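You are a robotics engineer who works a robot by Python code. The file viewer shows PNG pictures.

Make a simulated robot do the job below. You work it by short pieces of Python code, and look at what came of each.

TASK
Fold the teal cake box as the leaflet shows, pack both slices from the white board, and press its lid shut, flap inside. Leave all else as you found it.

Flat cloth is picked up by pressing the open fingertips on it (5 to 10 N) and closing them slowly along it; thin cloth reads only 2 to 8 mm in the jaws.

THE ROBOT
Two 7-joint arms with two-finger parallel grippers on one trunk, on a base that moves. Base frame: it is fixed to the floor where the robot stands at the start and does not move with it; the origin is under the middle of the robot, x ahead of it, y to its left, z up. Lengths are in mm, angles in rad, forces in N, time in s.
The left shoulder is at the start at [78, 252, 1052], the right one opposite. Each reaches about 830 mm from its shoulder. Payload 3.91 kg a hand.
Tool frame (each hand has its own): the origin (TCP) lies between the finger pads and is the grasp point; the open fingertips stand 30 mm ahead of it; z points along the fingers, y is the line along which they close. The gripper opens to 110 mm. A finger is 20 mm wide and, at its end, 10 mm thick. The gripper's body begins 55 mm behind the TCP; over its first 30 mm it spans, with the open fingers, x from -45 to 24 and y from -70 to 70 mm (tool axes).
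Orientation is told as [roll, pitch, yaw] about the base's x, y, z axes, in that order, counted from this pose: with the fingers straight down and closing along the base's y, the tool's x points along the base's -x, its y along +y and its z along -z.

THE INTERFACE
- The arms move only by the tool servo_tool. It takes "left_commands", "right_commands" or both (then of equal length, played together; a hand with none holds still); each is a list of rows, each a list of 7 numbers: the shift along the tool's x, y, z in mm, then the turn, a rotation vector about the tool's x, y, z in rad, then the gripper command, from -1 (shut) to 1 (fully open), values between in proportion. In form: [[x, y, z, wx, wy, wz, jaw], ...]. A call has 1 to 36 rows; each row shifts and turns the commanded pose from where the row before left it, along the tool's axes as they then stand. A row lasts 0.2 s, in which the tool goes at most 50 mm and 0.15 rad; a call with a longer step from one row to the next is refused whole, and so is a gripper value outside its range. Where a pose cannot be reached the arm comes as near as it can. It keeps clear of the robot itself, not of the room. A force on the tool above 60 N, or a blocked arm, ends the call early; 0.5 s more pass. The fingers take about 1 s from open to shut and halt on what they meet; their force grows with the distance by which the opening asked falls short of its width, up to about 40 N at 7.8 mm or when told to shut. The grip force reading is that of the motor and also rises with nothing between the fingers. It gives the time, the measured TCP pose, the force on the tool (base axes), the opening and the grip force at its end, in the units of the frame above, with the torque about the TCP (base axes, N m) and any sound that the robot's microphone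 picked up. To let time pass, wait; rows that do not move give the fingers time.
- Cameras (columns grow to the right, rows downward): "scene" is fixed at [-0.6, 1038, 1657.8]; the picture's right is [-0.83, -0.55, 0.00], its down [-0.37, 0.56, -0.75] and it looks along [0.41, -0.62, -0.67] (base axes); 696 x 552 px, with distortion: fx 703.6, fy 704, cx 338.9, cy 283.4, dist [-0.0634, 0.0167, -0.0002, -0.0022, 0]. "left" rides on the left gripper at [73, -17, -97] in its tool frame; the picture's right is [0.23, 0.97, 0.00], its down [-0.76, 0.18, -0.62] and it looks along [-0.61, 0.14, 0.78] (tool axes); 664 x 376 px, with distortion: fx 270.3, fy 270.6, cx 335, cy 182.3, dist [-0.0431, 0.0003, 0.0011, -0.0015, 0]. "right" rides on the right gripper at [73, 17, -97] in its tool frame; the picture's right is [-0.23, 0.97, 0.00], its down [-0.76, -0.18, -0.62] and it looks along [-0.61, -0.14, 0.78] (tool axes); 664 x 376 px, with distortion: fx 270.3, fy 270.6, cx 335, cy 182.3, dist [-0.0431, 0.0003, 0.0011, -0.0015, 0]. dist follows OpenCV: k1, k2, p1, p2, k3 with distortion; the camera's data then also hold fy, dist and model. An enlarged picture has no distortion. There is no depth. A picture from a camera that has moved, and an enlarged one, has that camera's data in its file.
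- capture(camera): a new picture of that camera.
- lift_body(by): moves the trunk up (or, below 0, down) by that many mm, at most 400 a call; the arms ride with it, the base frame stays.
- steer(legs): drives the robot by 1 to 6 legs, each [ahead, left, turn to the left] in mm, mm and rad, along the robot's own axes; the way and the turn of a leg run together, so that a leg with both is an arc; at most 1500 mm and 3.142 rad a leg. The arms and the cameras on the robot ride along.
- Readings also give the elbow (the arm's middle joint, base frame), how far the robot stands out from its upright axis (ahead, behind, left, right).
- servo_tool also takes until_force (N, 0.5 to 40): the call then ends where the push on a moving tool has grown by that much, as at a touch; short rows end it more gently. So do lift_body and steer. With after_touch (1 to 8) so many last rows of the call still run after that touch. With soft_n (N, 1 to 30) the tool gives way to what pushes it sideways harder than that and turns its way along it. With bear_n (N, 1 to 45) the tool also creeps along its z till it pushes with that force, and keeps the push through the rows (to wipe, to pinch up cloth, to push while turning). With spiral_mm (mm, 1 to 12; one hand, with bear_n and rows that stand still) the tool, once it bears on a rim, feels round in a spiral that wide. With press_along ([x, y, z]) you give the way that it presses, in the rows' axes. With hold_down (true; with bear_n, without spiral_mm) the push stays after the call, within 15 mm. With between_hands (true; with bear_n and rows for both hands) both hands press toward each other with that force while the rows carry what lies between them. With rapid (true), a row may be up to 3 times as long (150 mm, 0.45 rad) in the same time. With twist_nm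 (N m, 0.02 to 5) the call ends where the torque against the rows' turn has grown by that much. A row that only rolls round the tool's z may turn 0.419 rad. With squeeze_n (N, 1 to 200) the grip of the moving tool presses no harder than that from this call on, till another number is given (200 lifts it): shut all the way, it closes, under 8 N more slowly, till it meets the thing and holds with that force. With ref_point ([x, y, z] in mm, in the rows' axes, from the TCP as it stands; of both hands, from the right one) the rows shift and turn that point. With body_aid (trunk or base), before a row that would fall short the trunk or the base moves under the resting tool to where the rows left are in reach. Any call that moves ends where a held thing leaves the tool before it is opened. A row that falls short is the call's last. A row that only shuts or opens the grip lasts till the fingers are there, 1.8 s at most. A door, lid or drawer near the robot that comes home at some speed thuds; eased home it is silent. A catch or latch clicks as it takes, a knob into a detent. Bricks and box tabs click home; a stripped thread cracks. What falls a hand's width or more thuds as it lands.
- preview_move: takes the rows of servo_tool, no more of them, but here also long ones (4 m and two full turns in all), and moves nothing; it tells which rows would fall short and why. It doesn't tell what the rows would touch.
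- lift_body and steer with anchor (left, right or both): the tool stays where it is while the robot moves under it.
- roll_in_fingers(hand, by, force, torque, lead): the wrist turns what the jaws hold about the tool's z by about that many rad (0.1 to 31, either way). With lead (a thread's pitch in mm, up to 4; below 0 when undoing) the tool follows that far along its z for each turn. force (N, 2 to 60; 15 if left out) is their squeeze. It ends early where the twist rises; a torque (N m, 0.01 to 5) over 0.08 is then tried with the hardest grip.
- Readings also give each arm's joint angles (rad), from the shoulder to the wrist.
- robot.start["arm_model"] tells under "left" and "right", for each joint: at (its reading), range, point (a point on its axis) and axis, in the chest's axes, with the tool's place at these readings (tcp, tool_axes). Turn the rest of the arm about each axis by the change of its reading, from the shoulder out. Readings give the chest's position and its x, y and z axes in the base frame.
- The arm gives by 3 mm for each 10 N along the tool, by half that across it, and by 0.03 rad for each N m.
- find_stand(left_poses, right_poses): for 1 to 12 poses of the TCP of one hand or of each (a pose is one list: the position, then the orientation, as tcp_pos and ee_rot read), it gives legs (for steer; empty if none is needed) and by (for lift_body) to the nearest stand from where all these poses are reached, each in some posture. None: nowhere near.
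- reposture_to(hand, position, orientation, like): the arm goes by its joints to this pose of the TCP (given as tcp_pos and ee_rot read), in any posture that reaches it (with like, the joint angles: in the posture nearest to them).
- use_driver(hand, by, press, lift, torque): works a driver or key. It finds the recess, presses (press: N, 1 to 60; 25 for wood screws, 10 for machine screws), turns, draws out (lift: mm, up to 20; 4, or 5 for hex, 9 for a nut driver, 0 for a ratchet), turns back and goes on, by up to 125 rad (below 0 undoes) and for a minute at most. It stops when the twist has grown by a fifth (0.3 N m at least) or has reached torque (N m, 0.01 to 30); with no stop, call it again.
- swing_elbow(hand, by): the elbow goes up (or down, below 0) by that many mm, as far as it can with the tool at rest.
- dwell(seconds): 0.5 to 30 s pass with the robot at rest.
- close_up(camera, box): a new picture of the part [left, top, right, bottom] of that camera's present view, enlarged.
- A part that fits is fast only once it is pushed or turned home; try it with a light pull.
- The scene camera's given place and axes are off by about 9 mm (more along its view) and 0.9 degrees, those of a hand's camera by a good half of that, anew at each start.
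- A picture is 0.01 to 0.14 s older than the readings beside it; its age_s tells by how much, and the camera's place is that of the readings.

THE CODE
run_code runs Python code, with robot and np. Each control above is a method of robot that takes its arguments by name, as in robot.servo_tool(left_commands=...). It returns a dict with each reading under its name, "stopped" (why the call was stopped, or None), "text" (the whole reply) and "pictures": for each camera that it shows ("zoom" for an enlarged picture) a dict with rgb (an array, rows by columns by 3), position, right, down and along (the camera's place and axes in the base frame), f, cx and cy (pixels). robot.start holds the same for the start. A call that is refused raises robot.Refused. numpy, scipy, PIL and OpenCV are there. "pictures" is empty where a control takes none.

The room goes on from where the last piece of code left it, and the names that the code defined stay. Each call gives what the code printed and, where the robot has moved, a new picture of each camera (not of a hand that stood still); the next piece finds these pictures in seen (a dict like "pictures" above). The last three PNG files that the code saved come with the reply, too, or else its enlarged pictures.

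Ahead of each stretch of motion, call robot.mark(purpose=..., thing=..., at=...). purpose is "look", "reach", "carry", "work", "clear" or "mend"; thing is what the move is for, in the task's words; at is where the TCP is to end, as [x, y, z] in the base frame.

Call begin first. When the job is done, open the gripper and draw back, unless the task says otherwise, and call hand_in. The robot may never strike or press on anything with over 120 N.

Request:
begin()

```text
The code runs in /workdir/runs/start0.
clock: 0.0
left_tcp_pos: [349.1, 106.6, 904.2]
left_ee_rot: [-0.002, -0.002, 0.0]
left_force: [-0.4, 0.1, 0.1]
left_wrist_torque: [0.03, 0.02, 0.02]
left_gripper_width: 109.9
left_finger_force: 0.0
left_joint angles: [1.803, 0.489, -1.079, 2.323, -1.578, 2.011, -1.384]
left_elbow: [372.2, 385.5, 960.8]
right_tcp_pos: [315.5, -184.9, 975.3]
right_ee_rot: [0.001, 0.001, 0.0]
right_force: [-0.2, -0.5, 0.8]
right_wrist_torque: [-0.02, -0.05, 0.0]
right_gripper_width: 110.1
right_finger_force: 0.1
right_joint angles: [1.97, 0.742, -0.906, 2.463, 1.934, -2.007, 1.759]
right_elbow: [337.2, -456.6, 1026.5]
trunk travel left (down, up): [-315.0, 200.0]
robot x, y, heading: [0.2, -0.8, -0.0]
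stands out: [436.0, 313.0, 458.0, 536.0]
chest position: [61.9, -1.2, 1063.3]
chest axes: [[0.8402, 0.0, -0.5422], [0.0, 1.0, 0.0], [0.5422, 0.0, 0.8402]]
at 0 s; pictures: scene, right, left
```

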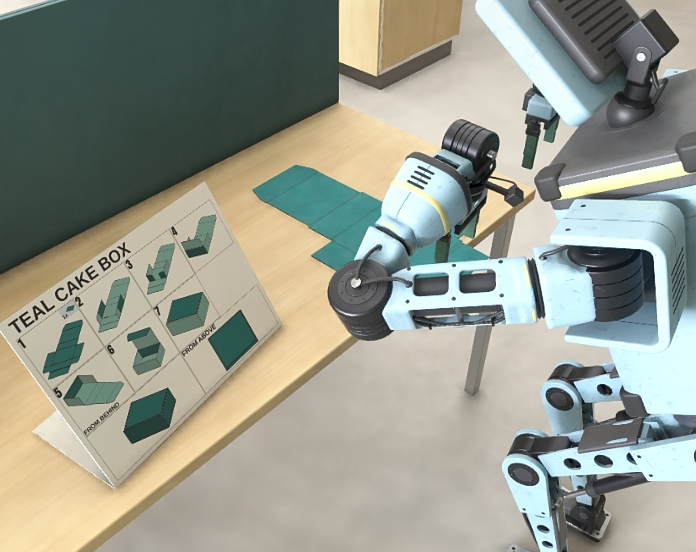

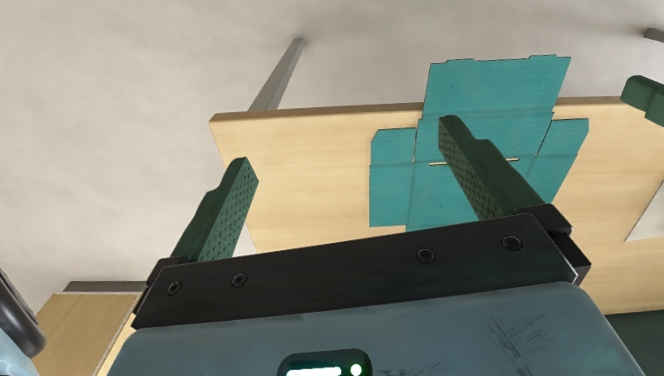

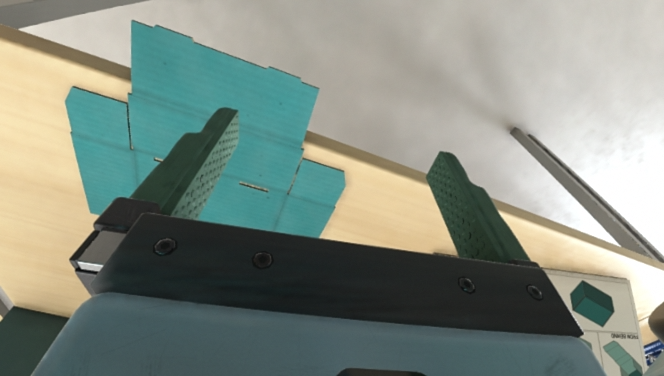

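```python
import cv2, os
from PIL import Image
print(os.getcwd())
print(robot.start.keys())
for k,v in robot.start['pictures'].items():
    print(k,{kk:(vv if kk!='rgb' else vv.shape) for kk,vv in v.items()})
r=robot.close_up(camera='scene',box=[0,170,300,490])
z=r['pictures']['zoom']; print({kk:(vv if kk!='rgb' else vv.shape) for kk,vv in z.items()})
Image.fromarray(z['rgb']).save('leaf.png')
r=robot.close_up(camera='scene',box=[20,280,170,430])
Image.fromarray(r['pictures']['zoom']['rgb']).save('leaf1.png')
r=robot.close_up(camera='scene',box=[90,190,240,340])
Image.fromarray(r['pictures']['zoom']['rgb']).save('leaf2.png')
print(robot.start['arm_model'])
```

```text
/workdir/runs/start0
dict_keys(['stopped', 'text', 'clock', 'left_tcp_pos', 'left_ee_rot', 'left_force', 'left_wrist_torque', 'left_gripper_width', 'left_finger_force', 'left_joint angles', 'left_elbow', 'right_tcp_pos', 'right_ee_rot', 'right_force', 'right_wrist_torque', 'right_gripper_width', 'right_finger_force', 'right_joint angles', 'right_elbow', 'trunk travel left (down, up)', 'robot x, y, heading', 'stands out', 'chest position', 'chest axes', 'pictures', 'arm_model'])
scene {'position': array([-6.0000e-01,  1.0380e+03,  1.6578e+03]), 'right': array([-0.8331, -0.5531,  0.    ]), 'down': array([-0.3686,  0.5552, -0.7455]), 'along': array([ 0.4124, -0.6211, -0.6665]), 'f': 703.6, 'cx': 338.9, 'cy': 283.4, 'fy': 704.0, 'dist': array([-0.0634,  0.0167, -0.0002, -0.0022,  0.    ]), 'model': 'radial', 'age_s': 0.051, 'rgb': (552, 696, 3)}
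right {'position': array([ 243.2, -168.1, 1073.3]), 'right': array([ 2.283e-01,  9.736e-01, -8.000e-04]), 'down': array([ 0.762 , -0.1782,  0.6226]), 'along': array([ 0.606 , -0.1428, -0.7826]), 'f': 270.3, 'cx': 335.0, 'cy': 182.3, 'fy': 270.6, 'dist': array([-0.0431,  0.0003,  0.0011, -0.0015,  0.    ]), 'model': 'radial', 'age_s': 0.034, 'rgb': (376, 664, 3)}
left {'position': array([ 276.9,   90.1, 1001.5]), 'right': array([-2.268e-01,  9.740e-01, -5.000e-04]), 'down': array([0.7618, 0.1778, 0.623 ]), 'along': array([ 0.6068,  0.141 , -0.7823]), 'f': 270.3, 'cx': 335.0, 'cy': 182.3, 'fy': 270.6, 'dist': array([-0.0431,  0.0003,  0.0011, -0.0015,  0.    ]), 'model': 'radial', 'age_s': 0.057, 'rgb': (376, 664, 3)}
{'position': array([-6.0000e-01,  1.0380e+03,  1.6578e+03]), 'right': array([-0.8331, -0.5531,  0.    ]), 'down': array([-0.3686,  0.5552, -0.7455]), 'along': array([ 0.4124, -0.6211, -0.6665]), 'f': 1189.0, 'cx': 625.2, 'cy': 193.9, 'age_s': 0.051, 'rgb': (549, 696, 3)}
{'left': {'at': [1.80258, 0.48922, -1.07914, 2.32251, -1.57813, 2.00992, -1.38474], 'range': [[-1.15192, 2.96706], [-0.40143, 2.56563], [-2.56563, 2.56563], [0.03491, 2.51327], [-2.86234, 2.86234], [-2.00713, 2.00713], [-3.00197, 3.00197]], 'point': [[20.0, 182.0, 0.0], [20.0, 252.0, 0.0], [105.8, 298.9, 20.3], [314.8, 385.0, 84.1], [303.1, 292.0, 126.2], [225.5, 106.2, 181.9], [255.3, 106.2, 135.6]], 'axis': [[0.0, -1.0, 0.0], [-0.2298, 0.0, 0.9732], [-0.8591, -0.4699, -0.2028], [0.4184, -0.4167, -0.807], [0.3714, 0.8894, -0.2667], [0.8258, -0.1851, 0.5328], [-0.5421, 0.0003, 0.8403]], 'slides': [False, False, False, False, False, False, False], 'tcp': [328.5, 106.1, 22.2], 'tool_axes': [[-0.8403, 0.0001, -0.5421], [0.0002, 1.0, -0.0002], [0.5421, -0.0003, -0.8403]]}, 'right': {'at': [1.9703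, 0.74089, -0.906, 2.46231, 1.93365, -2.00783, 1.75964], 'range': [[-1.15192, 2.96706], [-0.40143, 2.56563], [-2.56563, 2.56563], [0.03491, 2.51327], [-2.86234, 2.86234], [-2.00713, 2.00713], [-3.00197, 3.00197]], 'point': [[20.0, -182.0, 0.0], [20.0, -252.0, 0.0], [87.9, -319.4, 28.7], [253.7, -459.2, 118.8], [235.7, -370.9, 168.2], [158.0, -185.0, 223.2], [187.8, -185.0, 177.0]], 'axis': [[0.0, -1.0, 0.0], [0.389, 0.0, -0.9212], [0.6797, -0.675, 0.287], [-0.6898, -0.4552, 0.5631], [-0.3722, 0.89, 0.2635], [0.8254, 0.1875, 0.5324], [0.5421, -0.0001, -0.8403]], 'slides': [False, False, False, False, False, False, False], 'tcp': [261.0, -185.0, 63.6], 'tool_axes': [[-0.8403, 0.0002, -0.5421], [0.0002, 1.0, 0.0001], [0.5421, -0.0001, -0.8403]]}}
at 0 s; pictures: leaf.png, leaf1.png, leaf2.png
```

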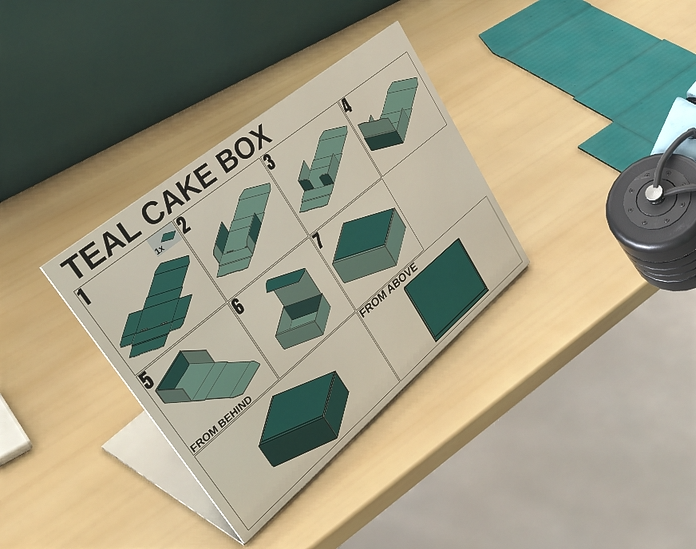

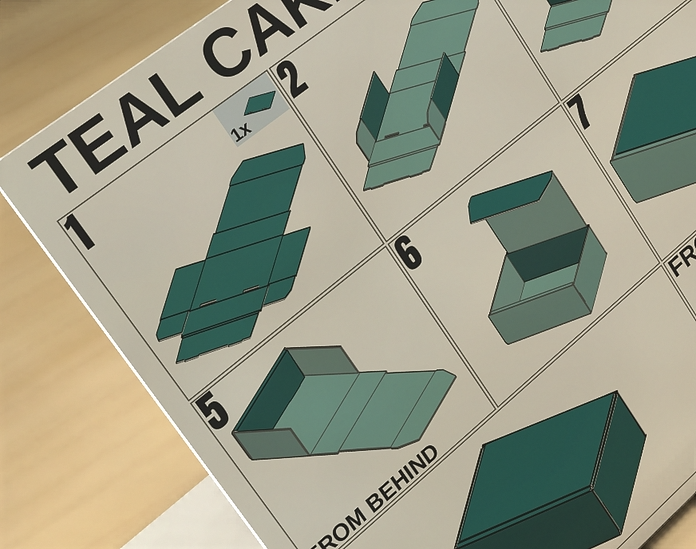

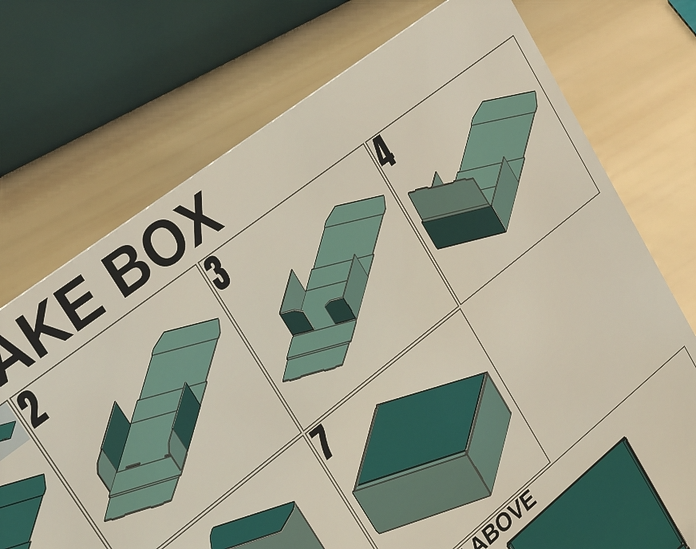

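```python
def zoom(cam,box,name=None):
    r=robot.close_up(camera=cam,box=[int(b) for b in box]); z=r['pictures']['zoom']
    if name: Image.fromarray(z['rgb']).save(name)
    return z
a=zoom('scene',[30,310,110,390]);b=zoom('scene',[75,265,155,345]);c=zoom('scene',[120,230,200,310]);d=zoom('scene',[160,200,240,280]);e=zoom('scene',[55,350,135,430]);f=zoom('scene',[110,310,190,390])
Image.fromarray(np.hstack([a['rgb'],b['rgb']])).save('s12.png')
Image.fromarray(np.hstack([c['rgb'],d['rgb']])).save('s34.png')
Image.fromarray(np.hstack([e['rgb'],f['rgb']])).save('s56.png')
```

```text
at 0 s; pictures: s12.png, s34.png, s56.png
```

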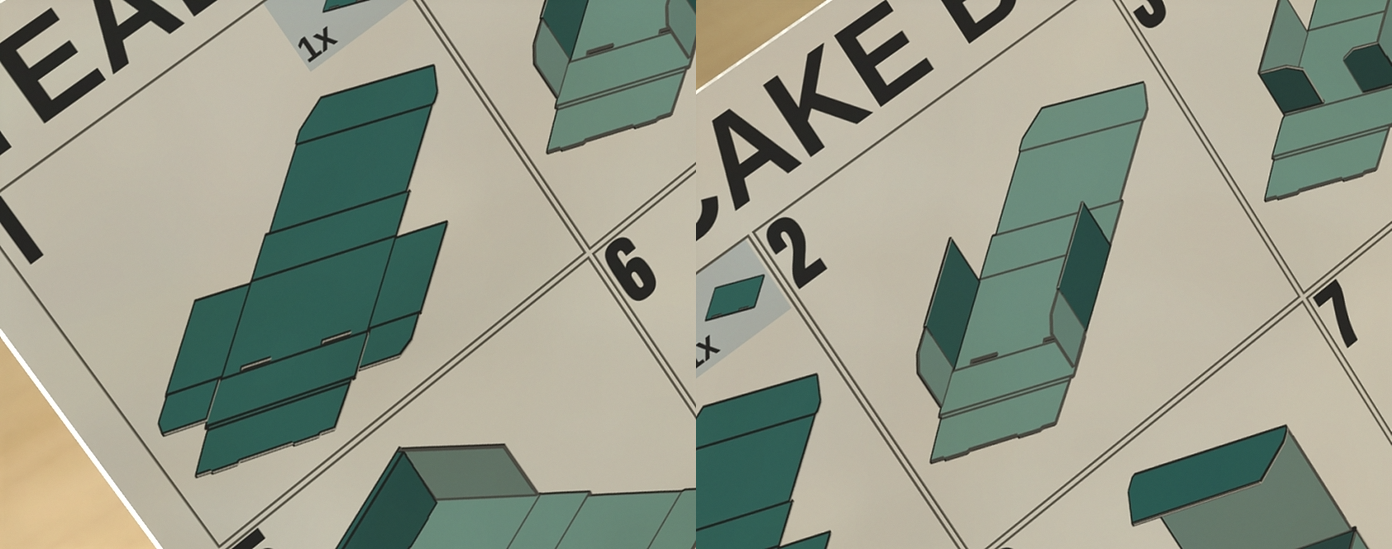

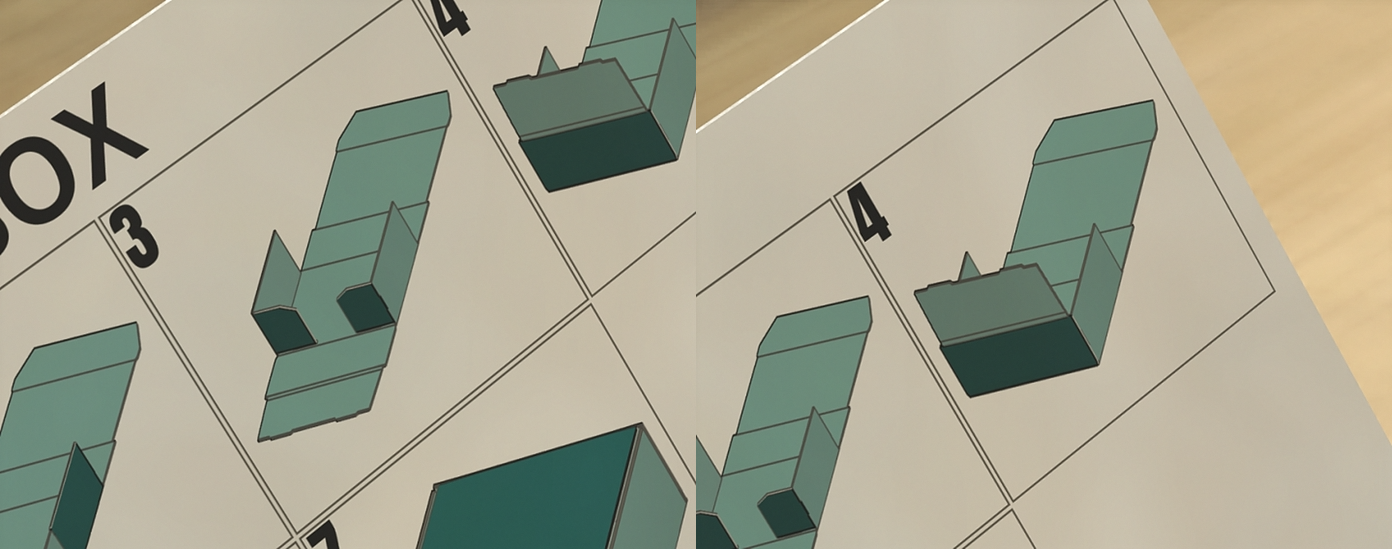

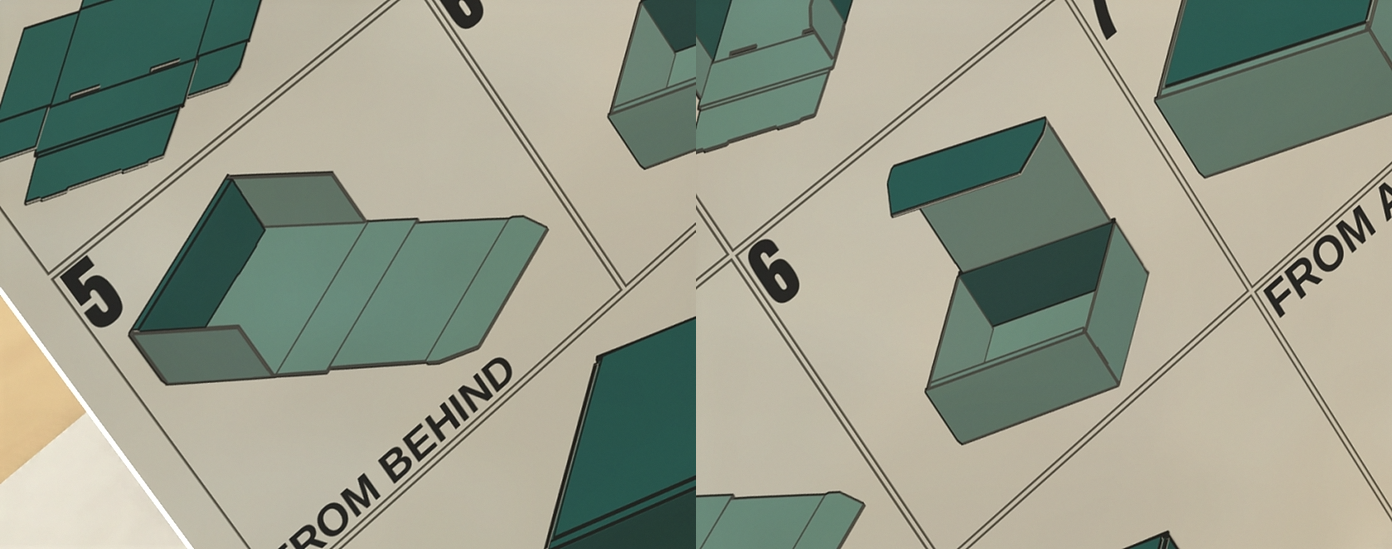

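```python
zs=zoom('scene',[240,120,520,340],'zs.png')
zr=zoom('right',[340,40,620,240],'zr.png')
zl=zoom('left',[50,10,360,250],'zl.png')
for z in (zs,zr,zl): print({kk:(vv if kk!='rgb' else vv.shape) for kk,vv in z.items()})
```

```text
{'position': array([-6.0000e-01,  1.0380e+03,  1.6578e+03]), 'right': array([-0.8331, -0.5531,  0.    ]), 'down': array([-0.3686,  0.5552, -0.7455]), 'along': array([ 0.4124, -0.6211, -0.6665]), 'f': 1735.9, 'cx': 244.7, 'cy': 407.4, 'age_s': 0.051, 'rgb': (549, 696, 3)}
{'position': array([ 243.2, -168.1, 1073.3]), 'right': array([ 2.283e-01,  9.736e-01, -8.000e-04]), 'down': array([ 0.762 , -0.1782,  0.6226]), 'along': array([ 0.606 , -0.1428, -0.7826]), 'f': 474.1, 'cx': 57.0, 'cy': 270.0, 'age_s': 0.034, 'rgb': (377, 664, 3)}
{'position': array([ 276.9,   90.1, 1001.5]), 'right': array([-2.268e-01,  9.740e-01, -5.000e-04]), 'down': array([0.7618, 0.1778, 0.623 ]), 'along': array([ 0.6068,  0.141 , -0.7823]), 'f': 396.0, 'cx': 537.6, 'cy': 272.7, 'age_s': 0.057, 'rgb': (377, 664, 3)}
at 0 s; pictures: zs.png, zr.png, zl.png
```

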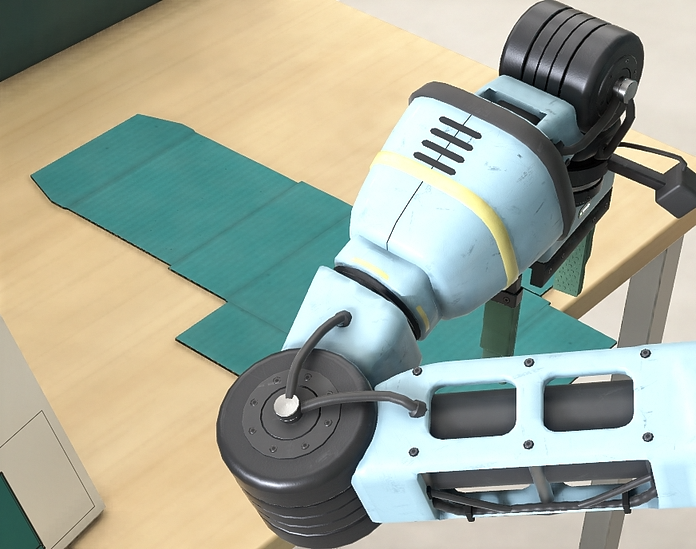

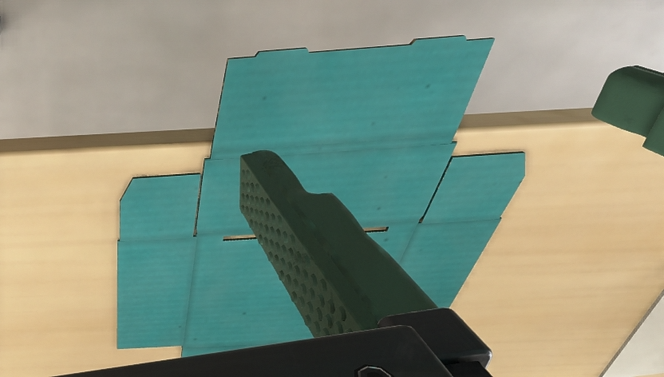

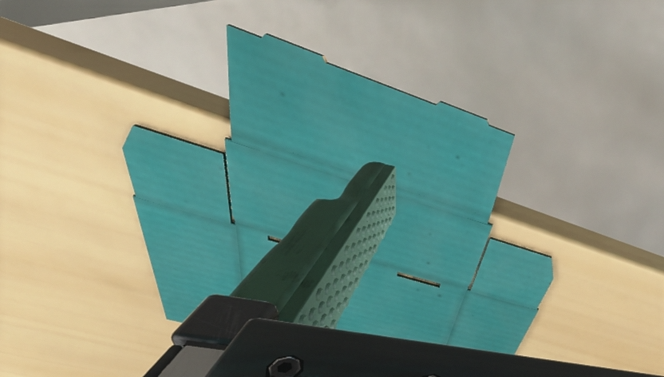

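```python
def big(z,s=2,name=None):
    im=cv2.resize(z['rgb'],None,fx=s,fy=s,interpolation=cv2.INTER_CUBIC)
    if name: Image.fromarray(im).save(name)
    return im
def ray(c,u,v):
    fy=c.get('fy',c['f'])
    if 'dist' in c:
        K=np.array([[c['f'],0,c['cx']],[0,fy,c['cy']],[0,0,1]])
        p=cv2.undistortPoints(np.array([[[u,v]]],float),K,np.array(c['dist']))[0,0]
    else: p=np.array([(u-c['cx'])/c['f'],(v-c['cy'])/fy])
    d=p[0]*np.array(c['right'])+p[1]*np.array(c['down'])+np.array(c['along'])
    return np.array(c['position'],float),d/np.linalg.norm(d)
def tri(*obs):
    A=np.zeros((3,3));b=np.zeros(3);R=[]
    for c,u,v in obs:
        o,d=ray(c,u,v);M=np.eye(3)-np.outer(d,d);A+=M;b+=M@o;R.append((o,M))
    p=np.linalg.solve(A,b)
    return p,[float(np.linalg.norm(M@(p-o))) for o,M in R]
def onz(c,u,v,z):
    o,d=ray(c,u,v);return o+d*(z-o[2])/d[2]
def proj(c,P):
    P=np.atleast_2d(np.array(P,float))-np.array(c['position'])
    x=P@np.array(c['right']);y=P@np.array(c['down']);z=P@np.array(c['along'])
    x=x/z;y=y/z
    if 'dist' in c:
        k1,k2,p1,p2,k3=c['dist'];r2=x*x+y*y;k=1+k1*r2+k2*r2*r2
        x,y=x*k+2*p1*x*y+p2*(r2+2*x*x),y*k+p1*(r2+2*y*y)+2*p2*x*y
    return np.stack([c['f']*x+c['cx'],c.get('fy',c['f'])*y+c['cy']],1)
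np.set_printoptions(precision=1,suppress=True)
big(zr,2,'zr.png');big(zl,2,'zl.png');big(zs,2,'zs.png')
```

```text
at 0 s; pictures: zr.png, zl.png, zs.png
```

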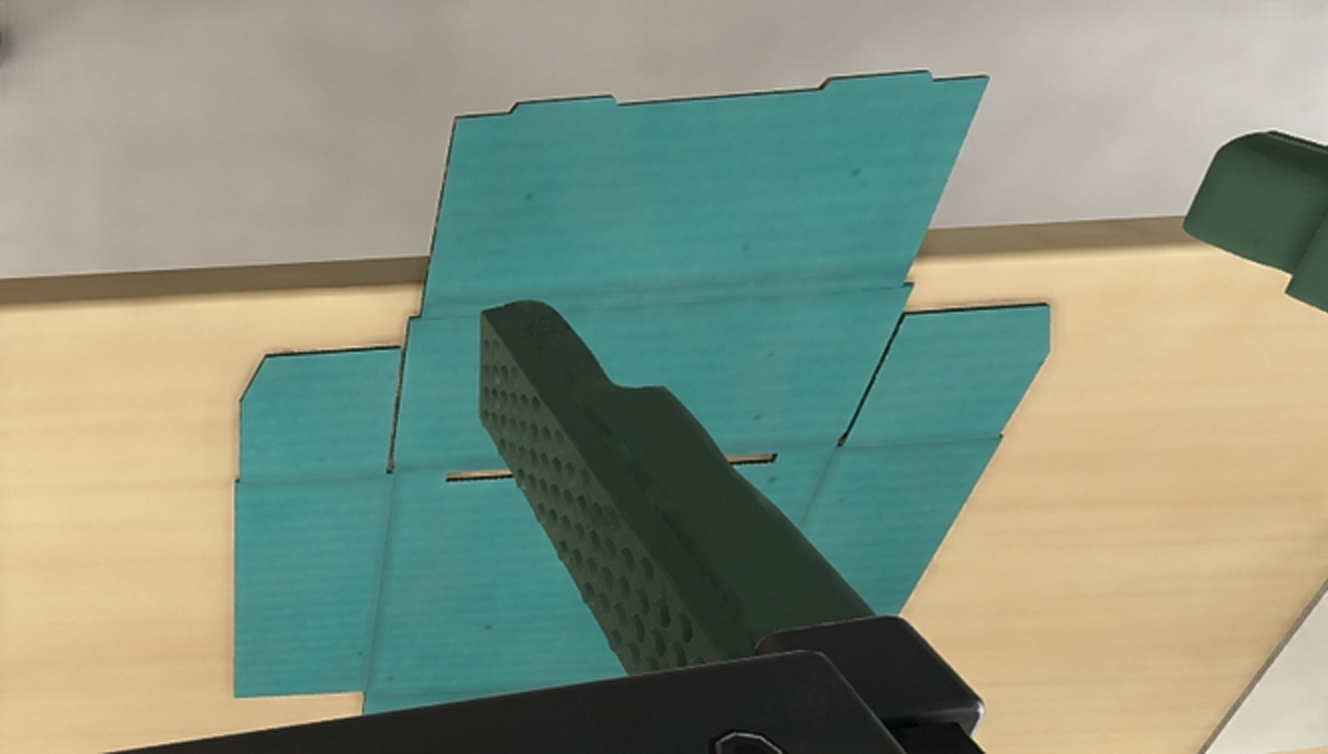

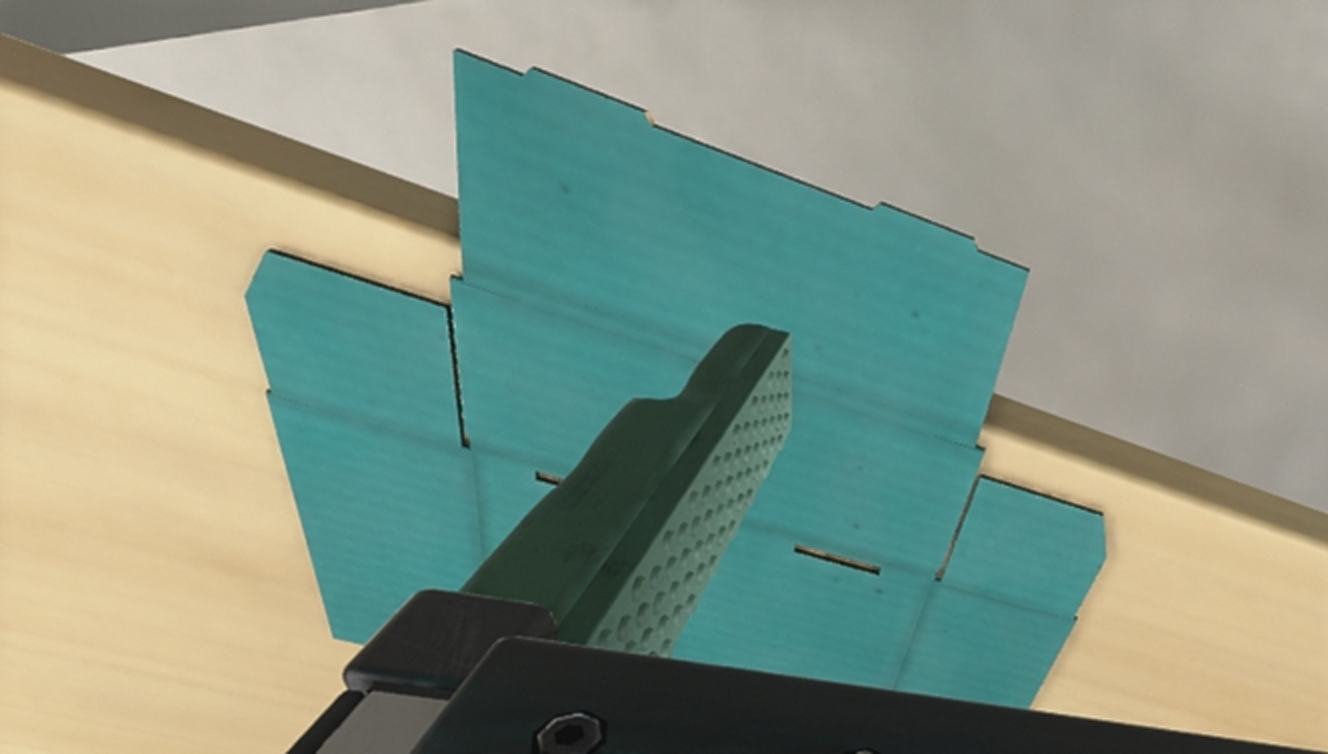

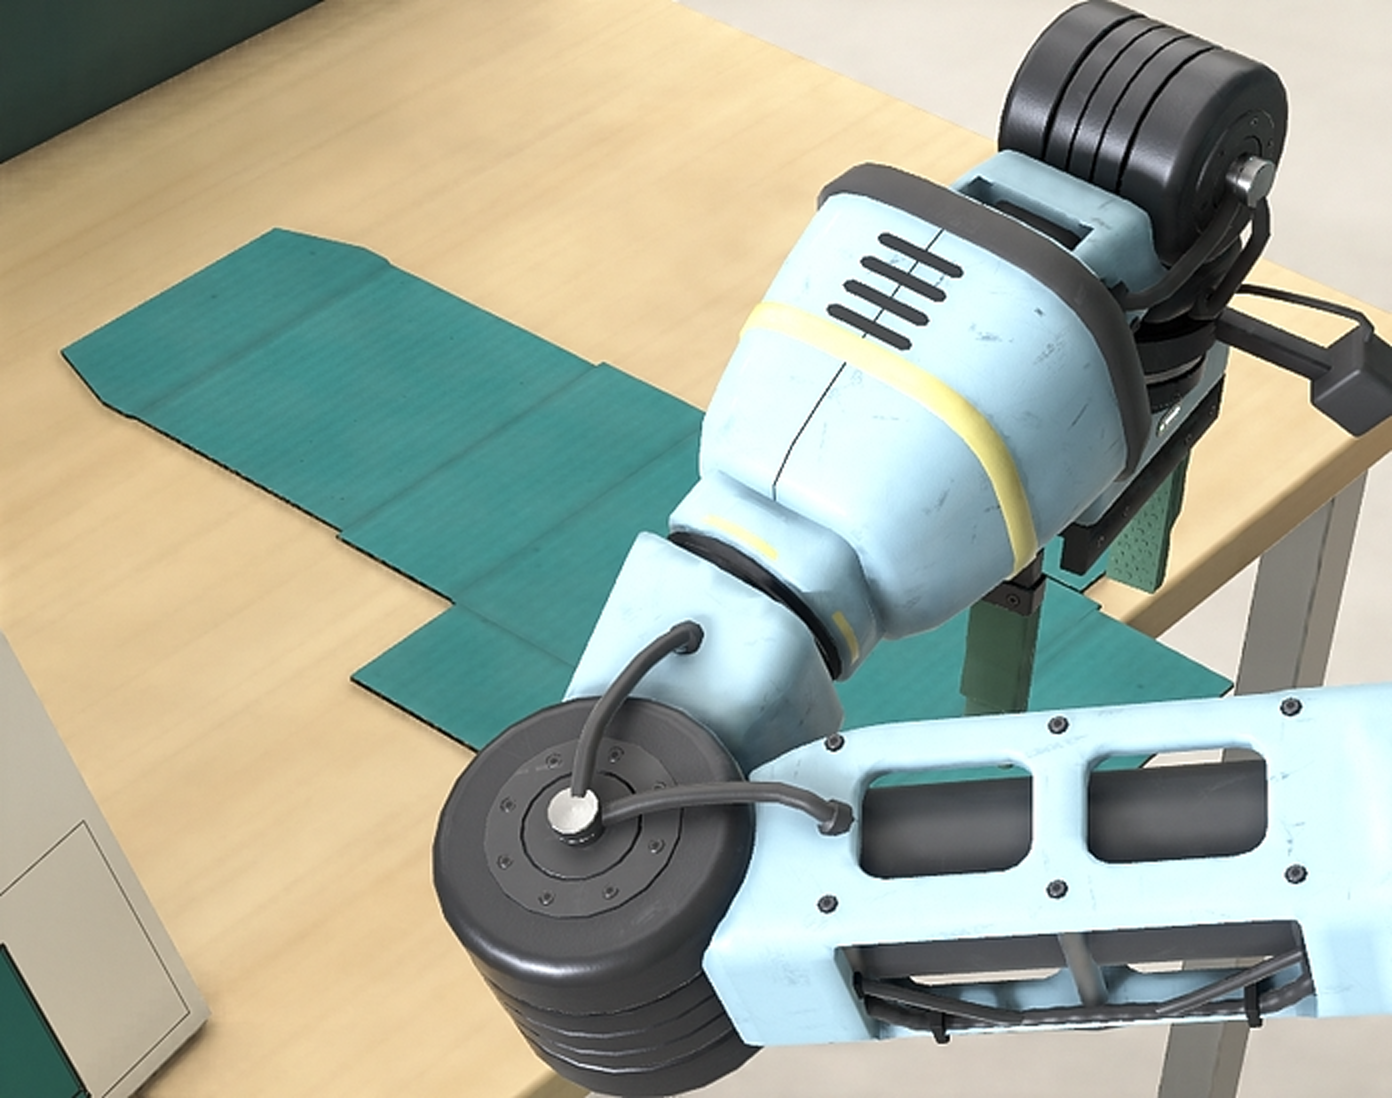

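```python
def h(p): return ((p[0]-0.5)/2,(p[1]-0.5)/2)
pts={'innerR':((456,118),(455,50)),'innerL':((989,77),(1029,270)),
'tabR1':((517,104),(532,69)),'tabR2':((612,97),(645,112)),'tabL1':((830,79),(881,204)),'tabL2':((929,72),(974,239)),
'frontR':((410,318),(451,277)),'frontL':((913,284),(985,449)),
'earR_o':((266,356),(270,251)),'earR_ch':((241,401),(245,295)),'earR_i':((399,349),(447,307)),
'earL_o':((1048,305),(1102,514)),'earL_ch':((1050,351),(1106,556)),'earL_i':((905,314),(981,477)),
'sideR_f':((236,481),(267,391)),'sideL_f':((1002,436),(1077,618)),
'cornR':((390,472),(466,446)),'cornL':((842,445),(939,580)),
'slotR_o':((447,478),(536,476)),'slotL_o':((776,458),(880,571)),
'sideR_b':((234,697),(333,637)),'spot1':((528,197),(565,188)),'spot2':((855,173),(915,314)),'spot3':((758,416),(856,525)),'spot4':((771,480),(879,591))}
PP={}
for k,(a,b) in pts.items():
    p,e=tri((zr,*h(a)),(zl,*h(b)));PP[k]=p;print(k,p,np.array(e))
zt=np.mean([p[2] for p in PP.values()]);print(zt)
sp={'flapL':(62,352),'flapR':(275,228),'flapL2':(103,401),'flapR2':(365,247),'lidL_f':(130,417),'lidR_f':(390,261),'lidL_b':(343,531),'backL':(337,537),'backR':(603,363),'lidR_b':(596,366),'cornLb':(455,603),'sideL_b':(351,679),'innerR':(1232,683),'frontR':(1102,605)}
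for k,a in sp.items(): print(k,onz(zs,*h(a),zt))
for a in [(0,305),(420,283),(925,256),(1200,245)]: print('edge r',onz(zr,*h(a),zt-3))
for a in [(0,78),(455,240),(990,420),(1327,548)]: print('edge l',onz(zl,*h(a),zt-3))
```

```text
innerR [350.2 -76.8 736.3] [3.6 3.6]
innerL [377.7  95.7 731.5] [4.7 4.7]
tabR1 [350.6 -56.8 735.3] [3.7 3.7]
tabR2 [355.3 -26.1 734.8] [4. 4.]
tabL1 [366.8  44.7 731.9] [4.1 4.1]
tabL2 [371.5  75.8 731.9] [4.6 4.6]
frontR [421.1 -94.8 735.7] [2.8 2.8]
frontL [452.7  92.6 729.1] [3.9 3.9]
earR_o [ 424.5 -150.5  736.4] [2.5 2.5]
earR_ch [ 441.8 -163.   738. ] [2.1 2.1]
earR_i [433.5 -99.4 735. ] [3.1 3.1]
earL_o [475.2 147.2 727. ] [4. 4.]
earL_ch [497.2 154.8 727.2] [3.9 3.9]
earL_i [466.   93.1 729. ] [3.5 3.5]
sideR_f [ 481.2 -171.   737. ] [2. 2.]
sideL_f [539.  151.3 725.3] [3.6 3.6]
cornR [ 492.  -106.1  735.5] [2.5 2.5]
cornL [525.7  83.2 729.2] [3.1 3.1]
slotR_o [501.2 -82.2 735. ] [2.5 2.5]
slotL_o [525.6  56.6 730.1] [3.1 3.1]
sideR_b [ 619.3 -192.8  735.2] [1.4 1.4]
spot1 [382.9 -52.5 735.9] [3.7 3.7]
spot2 [401.4  59.4 732.3] [4.1 4.1]
spot3 [500.7  44.6 731.3] [3.1 3.1]
spot4 [538.1  57.  729.6] [2.9 2.9]
732.6211634193493
flapL [920.1  14.9 732.6]
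flapR [ 900.5 -127.5  732.6]
flapL2 [879.2  35.6 732.6]
flapR2 [ 853.6 -138.   732.6]
lidL_f [861.   38.8 732.6]
lidR_f [ 836.3 -134.5  732.6]
lidL_b [729.6  55.2 732.6]
backL [729.2  60.2 732.6]
backR [ 703.4 -118.   732.6]
lidR_b [ 704.8 -114.1  732.6]
cornLb [660.   70.2 732.6]
sideL_b [667.6 136.7 732.6]
innerR [359.5 -64.6 732.6]
frontR [428.  -82.1 732.6]
edge r [ 385.9 -247.4  729.6]
edge r [413.8 -88.9 729.6]
edge r [446.   95.1 729.6]
edge r [464.7 193.1 729.6]
edge l [ 386.8 -214.2  729.6]
edge l [407.3 -93.6 729.6]
edge l [434.3  92.4 729.6]
edge l [463.8 247.  729.6]
at 0 s; pictures: none, as the robot has not moved
```

```python
f1=zoom('left',[130,90,290,220]);f2=zoom('left',[400,135,560,265]);f3=zoom('right',[150,145,310,275]);f4=zoom('right',[410,100,570,230])
Image.fromarray(np.vstack([np.hstack([f1['rgb'],f2['rgb']]),np.hstack([f3['rgb'],f4['rgb']])])).save('fing.png')
g1=zoom('scene',[490,70,610,180]);g2=zoom('scene',[410,110,540,280])
Image.fromarray(np.hstack([g1['rgb'],g2['rgb']])).save('g.png')
g3=zoom('left',[540,250,664,376]);g4=zoom('right',[560,55,664,135])
Image.fromarray(np.hstack([g3['rgb'],g4['rgb']])).save('g3.png')
print(robot.preview_move(right_commands=[[0,0,100,0,0,0,1]]))
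```

```text
{'stopped': None, 'text': 'right hand would fall short: row 1 (row 1: joint 4 at its end (1 is at the shoulder); short by 50.0 mm and 0.0 rad; the last pose is in reach with the trunk moved by 50.0 mm; with body_aid the robot looks for a place from which the rows are in reach)', 'right hand would fall short': 'row 1 (row 1: joint 4 at its end (1 is at the shoulder); short by 50.0 mm and 0.0 rad; the last pose is in reach with the trunk moved by 50.0 mm; with body_aid the robot looks for a place from which the rows are in reach)', 'pictures': {}}
at 0 s; pictures: scene, fing.png, g.png, g3.png
```

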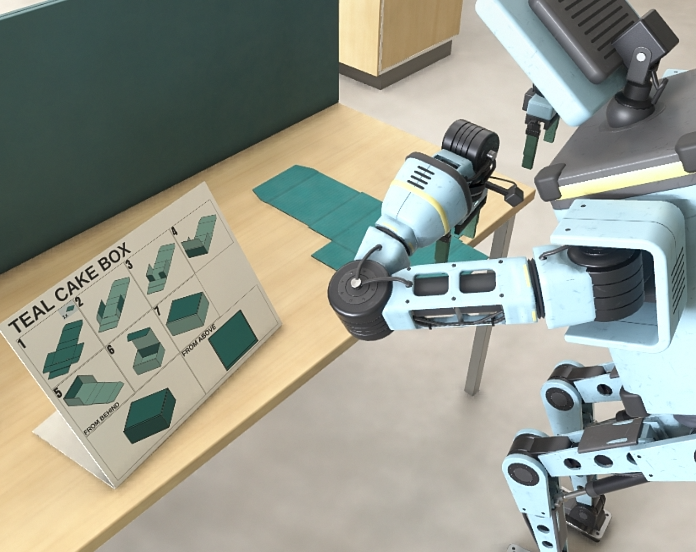

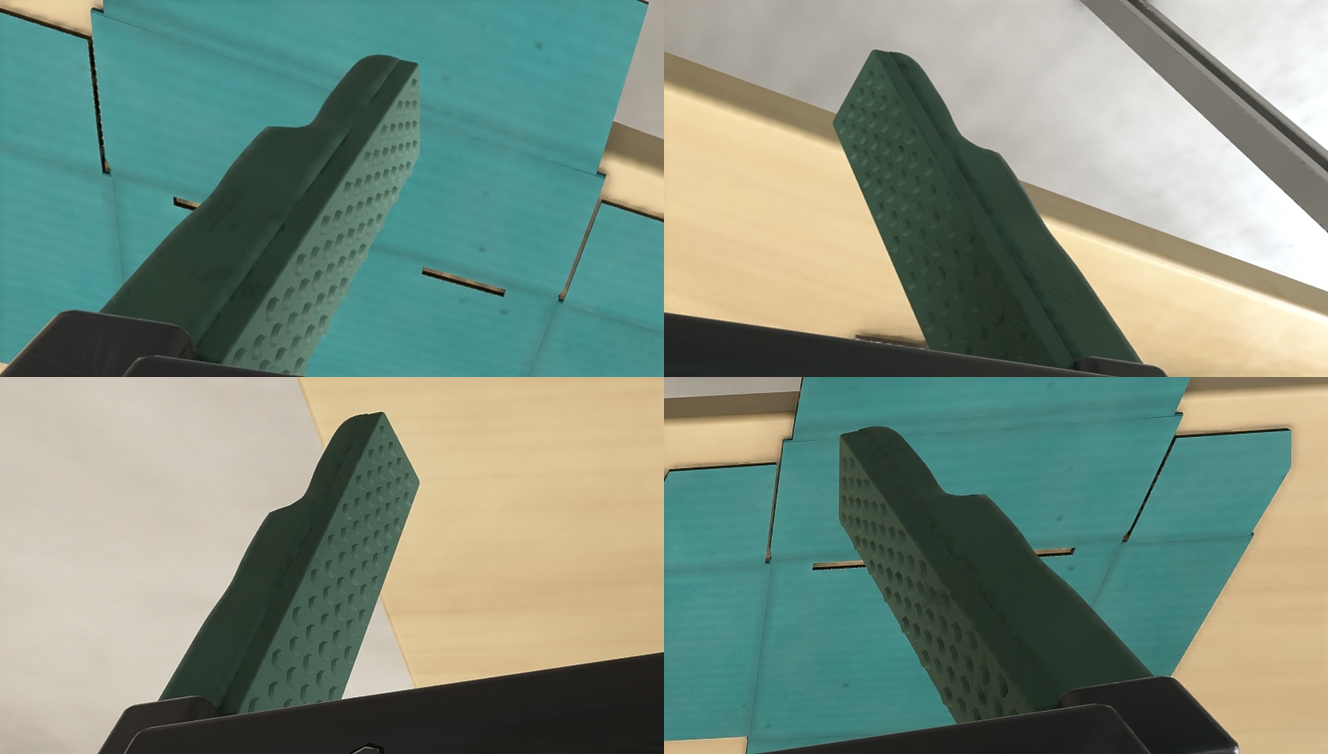

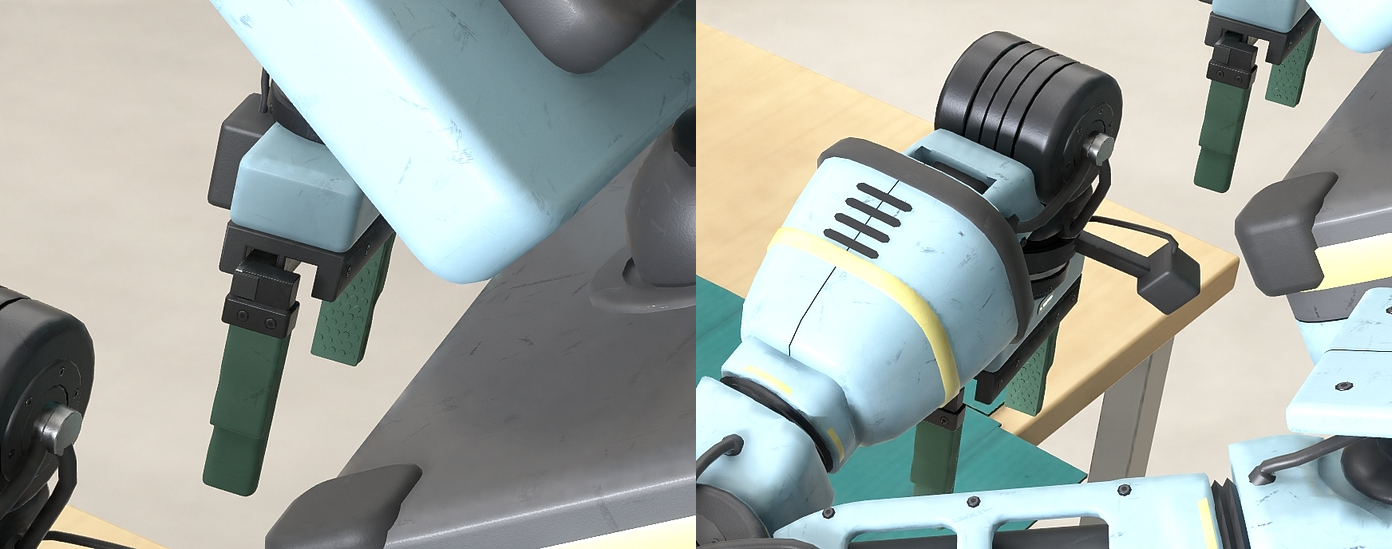

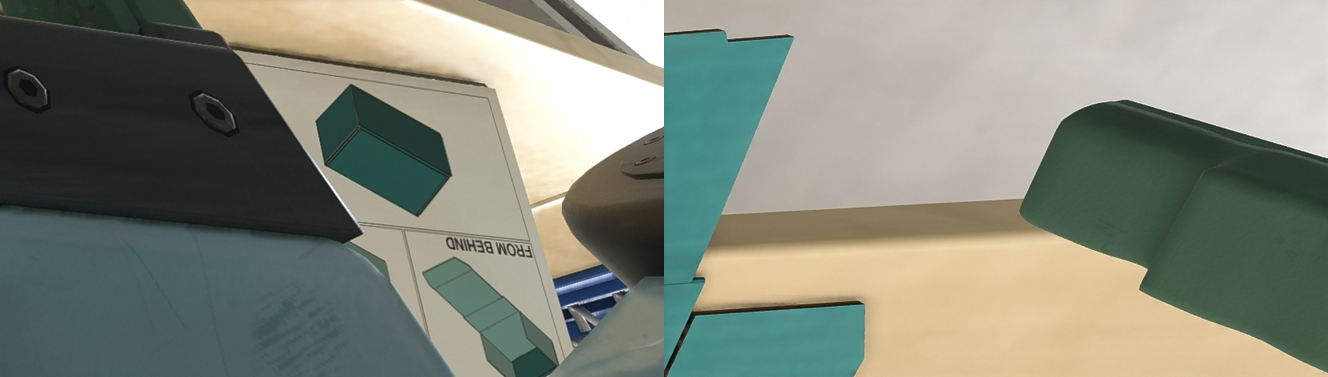

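```python
from scipy.spatial.transform import Rotation as Rot
from scipy.optimize import least_squares
R0=np.diag([-1.,1,-1])
def RV(v): return Rot.from_rotvec(np.array(v,float)).as_matrix()
def e2R(e): return Rot.from_euler('xyz',e).as_matrix()@R0
def R2e(R): return Rot.from_matrix(R@R0.T).as_euler('xyz')
S=dict(robot.start)
def pose(hd,s=None):
    s=s or S; return np.array(s[hd+'_tcp_pos'],float),e2R(s[hd+'_ee_rot'])
def fix(c,d):
    C=np.stack([c['right'],c['down'],c['along']],1);o=dict(c)
    o['position']=np.array(c['position'])+C@d[:3];C=C@RV(d[3:6])
    o['right'],o['down'],o['along']=C.T;return o
def tp(hd,l,s=None):
    p,R=pose(hd,s);return p+R@np.array(l,float)
KN=[('left',f1,tp('left',[10,-55,30]),(418,63)),('left',f1,tp('left',[-10,-55,30]),(420,155)),('left',f2,tp('left',[10,55,30]),(211,50)),('left',f2,tp('left',[-10,55,30]),(169,122)),
('right',f3,tp('right',[10,-55,30]),(384,35)),('right',f3,tp('right',[-10,-55,30]),(419,105)),('right',f4,tp('right',[10,55,30]),(176,58)),('right',f4,tp('right',[-10,55,30]),(176,146)),
('scene',g1,tp('right',[10,-55,30]),(357,366)),('scene',g1,tp('right',[-10,-55,30]),(311,353)),('scene',g2,tp('left',[10,-55,30]),(1035-696,416)),('scene',g2,tp('left',[-10,-55,30]),(1003-696,406))]
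for n,c,P,uv in KN: print(n,proj(c,P)[0],uv)
# blank model
names=dict(W=96,D=140,Hs=67,Hf=72,Wi=88,Li=143,Le=60,Wl=91,Hb=72,Ll=135,Lf=60,Wf=73,t1=68,t2=36,tl=4,ec=15,su=5,sv=70,eg=1.5,eo=1.5)
def model(q):
    g=type('g',(),q)
    m={'inner':(-g.Li,g.Wi),'front':(-g.Hf,g.W),'ear#_o':(-g.Le,g.W+g.Hs-g.eo-g.ec),'ear#_ch':(-g.Le+g.ec,g.W+g.Hs-g.eo),'ear#_i':(-g.Le,g.W+g.eg),'side#_f':(0,g.W+g.Hs),'corn':(0,g.W+g.eg/2),'slot#_o':(g.su,g.sv),'side#_b':(g.D,g.W+g.Hs),
     'corn#b':(g.D,g.W),'back':(g.D+g.Hb,g.W),'lid#_b':(g.D+g.Hb,g.Wl),'lid#_f':(g.D+g.Hb+g.Ll,g.Wl),'flap':(g.D+g.Hb+g.Ll+g.Lf,g.Wf)}
    o={}
    for k,(u,v) in m.items():
        if '#' not in k:k+='#'
        o[k.replace('#','L')]=(u,v);o[k.replace('#','R')]=(u,-v)
    o['tabR1']=(-g.Li-g.tl,-g.t1);o['tabL2']=(-g.Li-g.tl,g.t1);o['tabR2']=(-g.Li-g.tl,-g.t2);o['tabL1']=(-g.Li-g.tl,g.t2)
    return o
OB=[]
for k,(a,b) in pts.items():
    if k in model(names): OB+=[('right',zr,k,h(a)),('left',zl,k,h(b))]
for k,a in sp.items():
    if k in model(names): OB.append(('scene',zs,k,h(a)))
def unpack(x): return dict(left=x[0:6],right=x[6:12],scene=x[12:18]),x[18:22],dict(zip(names,x[22:]))
def res(x):
    D,b,q=unpack(x);m=model(q);r=[];Rb=RV([0,0,b[3]])
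    for n,c,k,uv in OB: r+=list((proj(fix(c,D[n]),b[:3]+Rb@np.array([*m[k],0]))[0]-uv)/0.8)
    for n,c,P,uv in KN: r+=list((proj(fix(c,D[n]),P)[0]-uv)/3)
    for n,(sp_,sr) in dict(left=(3,.006),right=(3,.006),scene=(7,.01)).items(): r+=list(D[n][:3]/sp_)+list(D[n][3:]/sr)
    return np.array(r)
x0=np.r_[np.zeros(18),509,-11,732,-0.175,list(names.values())]
sol=least_squares(res,x0,x_scale='jac');CAL,bx,Q=unpack(sol.x)
sd=np.sqrt(np.diag(np.linalg.inv(sol.jac.T@sol.jac)))
with np.printoptions(precision=4): print(CAL,bx,sd[18:22],np.sqrt(np.mean(sol.fun**2)))
print({k:round(float(v),1) for k,v in Q.items()})
for n,c,P,uv in KN: print(n,proj(fix(c,CAL[n]),P)[0],uv)
```

```text
left [394.4  44.9] (418, 63)
left [395.5 144.5] (420, 155)
left [197.7  38.8] (211, 50)
left [154.7 118.5] (169, 122)
right [348.2   7.3] (384, 35)
right [391.8  87.7] (419, 105)
right [177.7  18. ] (176, 58)
right [176.9 115.8] (176, 146)
scene [415.6 340.2] (357, 366)
scene [368.4 326.4] (311, 353)
scene [372.2 403.1] (339, 416)
scene [340.  391.2] (307, 406)
{'left': array([-3.5585, -1.6814, -2.9043, -0.0004, -0.0012,  0.0054]), 'right': array([-3.6402, -3.3335, -9.0924,  0.0061,  0.0025, -0.0065]), 'scene': array([ -2.5267,  -2.4748, -10.0872,   0.0035,   0.0143,   0.0028])} [496.3777 -14.1796 740.3672  -0.1484] [1.0343 0.4242 0.9856 0.0021] 1.6353025360857907
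{'W': 92.5, 'D': 136.5, 'Hs': 66.6, 'Hf': 71.2, 'Wi': 85.7, 'Li': 142.7, 'Le': 57.2, 'Wl': 87.7, 'Hb': 71.8, 'Ll': 133.5, 'Lf': 62.4, 'Wf': 72.6, 't1': 65.8, 't2': 35.1, 'tl': 2.9, 'ec': 14.9, 'su': 4.6, 'sv': 68.7, 'eg': 2.8, 'eo': -0.4}
left [420.8  60.5] (418, 63)
left [420.2 156.9] (420, 155)
left [210.6  47.3] (211, 50)
left [167.8 125. ] (169, 122)
right [381.1  32.4] (384, 35)
right [419.3 107.2] (419, 105)
right [176.9  56.9] (176, 58)
right [175.7 146.1] (176, 146)
scene [357.2 364. ] (357, 366)
scene [310.8 350.4] (311, 353)
scene [339.  415.9] (339, 416)
scene [307.2 404. ] (307, 406)
at 0 s; pictures: none, as the robot has not moved
```

```python
AM=robot.start['arm_model']
def chest(s=None):
    s=s or S; return np.array(s['chest position'],float),np.array(s['chest axes'],float).T
def fk(hd,q,ch=None):
    m=AM[hd];cp,cR=ch or chest();R=cR.copy();t=cp.copy();P=[];A=[]
    for i in range(7):
        a=np.array(m['axis'][i]);a=a/np.linalg.norm(a);p=np.array(m['point'][i])
        P.append(R@p+t);A.append(R@a)
        Ri=RV(a*(q[i]-m['at'][i]));t=t+R@(p-Ri@p);R=R@Ri
    return R@np.array(m['tcp'])+t,R@np.array(m['tool_axes']).T,np.array(P),np.array(A)
for hd in('left','right'):
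    p,R,P,A=fk(hd,S[hd+'_joint angles']);print(p,P)
def ik(hd,p,R,q,ch=None,n=60):
    q=np.array(q,float);rg=np.array(AM[hd]['range'])
    for it in range(n):
        pp,RR,P,A=fk(hd,q,ch);e=np.r_[(p-pp)/300,Rot.from_matrix(R@RR.T).as_rotvec()]
        if np.linalg.norm(e)<1e-3: break
        J=np.vstack([np.cross(A,pp-P).T/300,A.T]);w=np.ones(7)
        for k in range(3):
            Jw=J*w;dq=w*(Jw.T@np.linalg.solve(Jw@Jw.T+1e-3*np.eye(6),e))
            bad=((q+dq<rg[:,0])|(q+dq>rg[:,1]))&(w>0)
            if not bad.any():break
            w[bad]=0
        q=np.clip(q+dq*min(1,0.3/max(1e-9,np.abs(dq).max())),rg[:,0],rg[:,1])
    return q,np.linalg.norm(e[:3])*300,np.linalg.norm(e[3:]),P
def ZX(z,x):
    z=np.array(z,float);z/=np.linalg.norm(z);x=np.array(x,float);x=x-z*(x@z);x/=np.linalg.norm(x);return np.stack([x,np.cross(z,x),z],1)
def line(a,b,n=None,ds=35,dr=0.13):
    (p0,Ra),(p1,Rb)=a[:2],b[:2];rv=Rot.from_matrix(Ra.T@Rb).as_rotvec()
    n=n or max(1,int(np.ceil(max(np.linalg.norm(p1-p0)/ds,np.linalg.norm(rv)/dr))))
    return [(p0+(p1-p0)*i/n,Ra@RV(rv*i/n)) for i in range(1,n+1)]
def sim(hd,path,q=None,ch=None,every=4):
    q=S[hd+'_joint angles'] if q is None else q
    for i,w in enumerate(path):
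        q,ep,er,P=ik(hd,w[0],w[1],q,ch)
        if i%every==0 or i==len(path)-1 or ep>2 or er>.02:
            print(i,w[0].round(),'q',' '.join('%.2f'%a for a in q),'el',P[3].round(),'wr',P[5].round(),('ERR %.0f %.2f'%(ep,er)) if ep>2 or er>.02 else '')
    return q
cs=fix(S['pictures']['scene'],CAL['scene']);cr=fix(S['pictures']['right'],CAL['right']);cl=fix(S['pictures']['left'],CAL['left'])
print('table corner',onz(cr,209,122,737),onz(cs,537,189,737),'far',onz(cs,339,102,737),'edge',onz(cs,78,551,737),onz(cs,350,340,737),onz(cl,0,37,737),onz(cl,640,268,737))
print('leaflet',onz(cs,282,323,737),onz(cs,116,488,737),onz(cs,32,431,737))
```

```text
[349.9 105.  904. ] [[  78.7  180.8 1052.5]
 [  78.7  250.8 1052.5]
 [ 161.8  297.7 1023. ]
 [ 372.1  383.7  963.4]
 [ 385.   290.7 1005.1]
 [ 349.8  105.  1094. ]
 [ 349.8  105.  1039. ]]
[ 315.5 -186.4  975.1] [[  78.7 -183.2 1052.5]
 [  78.7 -253.2 1052.5]
 [ 151.2 -320.7 1039.7]
 [ 339.2 -460.7 1025.5]
 [ 350.9 -372.4 1076.8]
 [ 315.6 -186.4 1165. ]
 [ 315.5 -186.4 1110. ]]
table corner [ 354.1 -376.3  737. ] [ 350.6 -380.9  737. ] far [ 978.1 -486.2  737. ] edge [559.2 837.3 737. ] [459.3 280.5 737. ] [ 379.8 -210.5  737. ] [553.1 733.5 737. ]
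leaflet [589.1 313.1 737. ] [589.  735.1 737. ] [780.1 736.2 737. ]
at 0 s; pictures: none, as the robot has not moved
```

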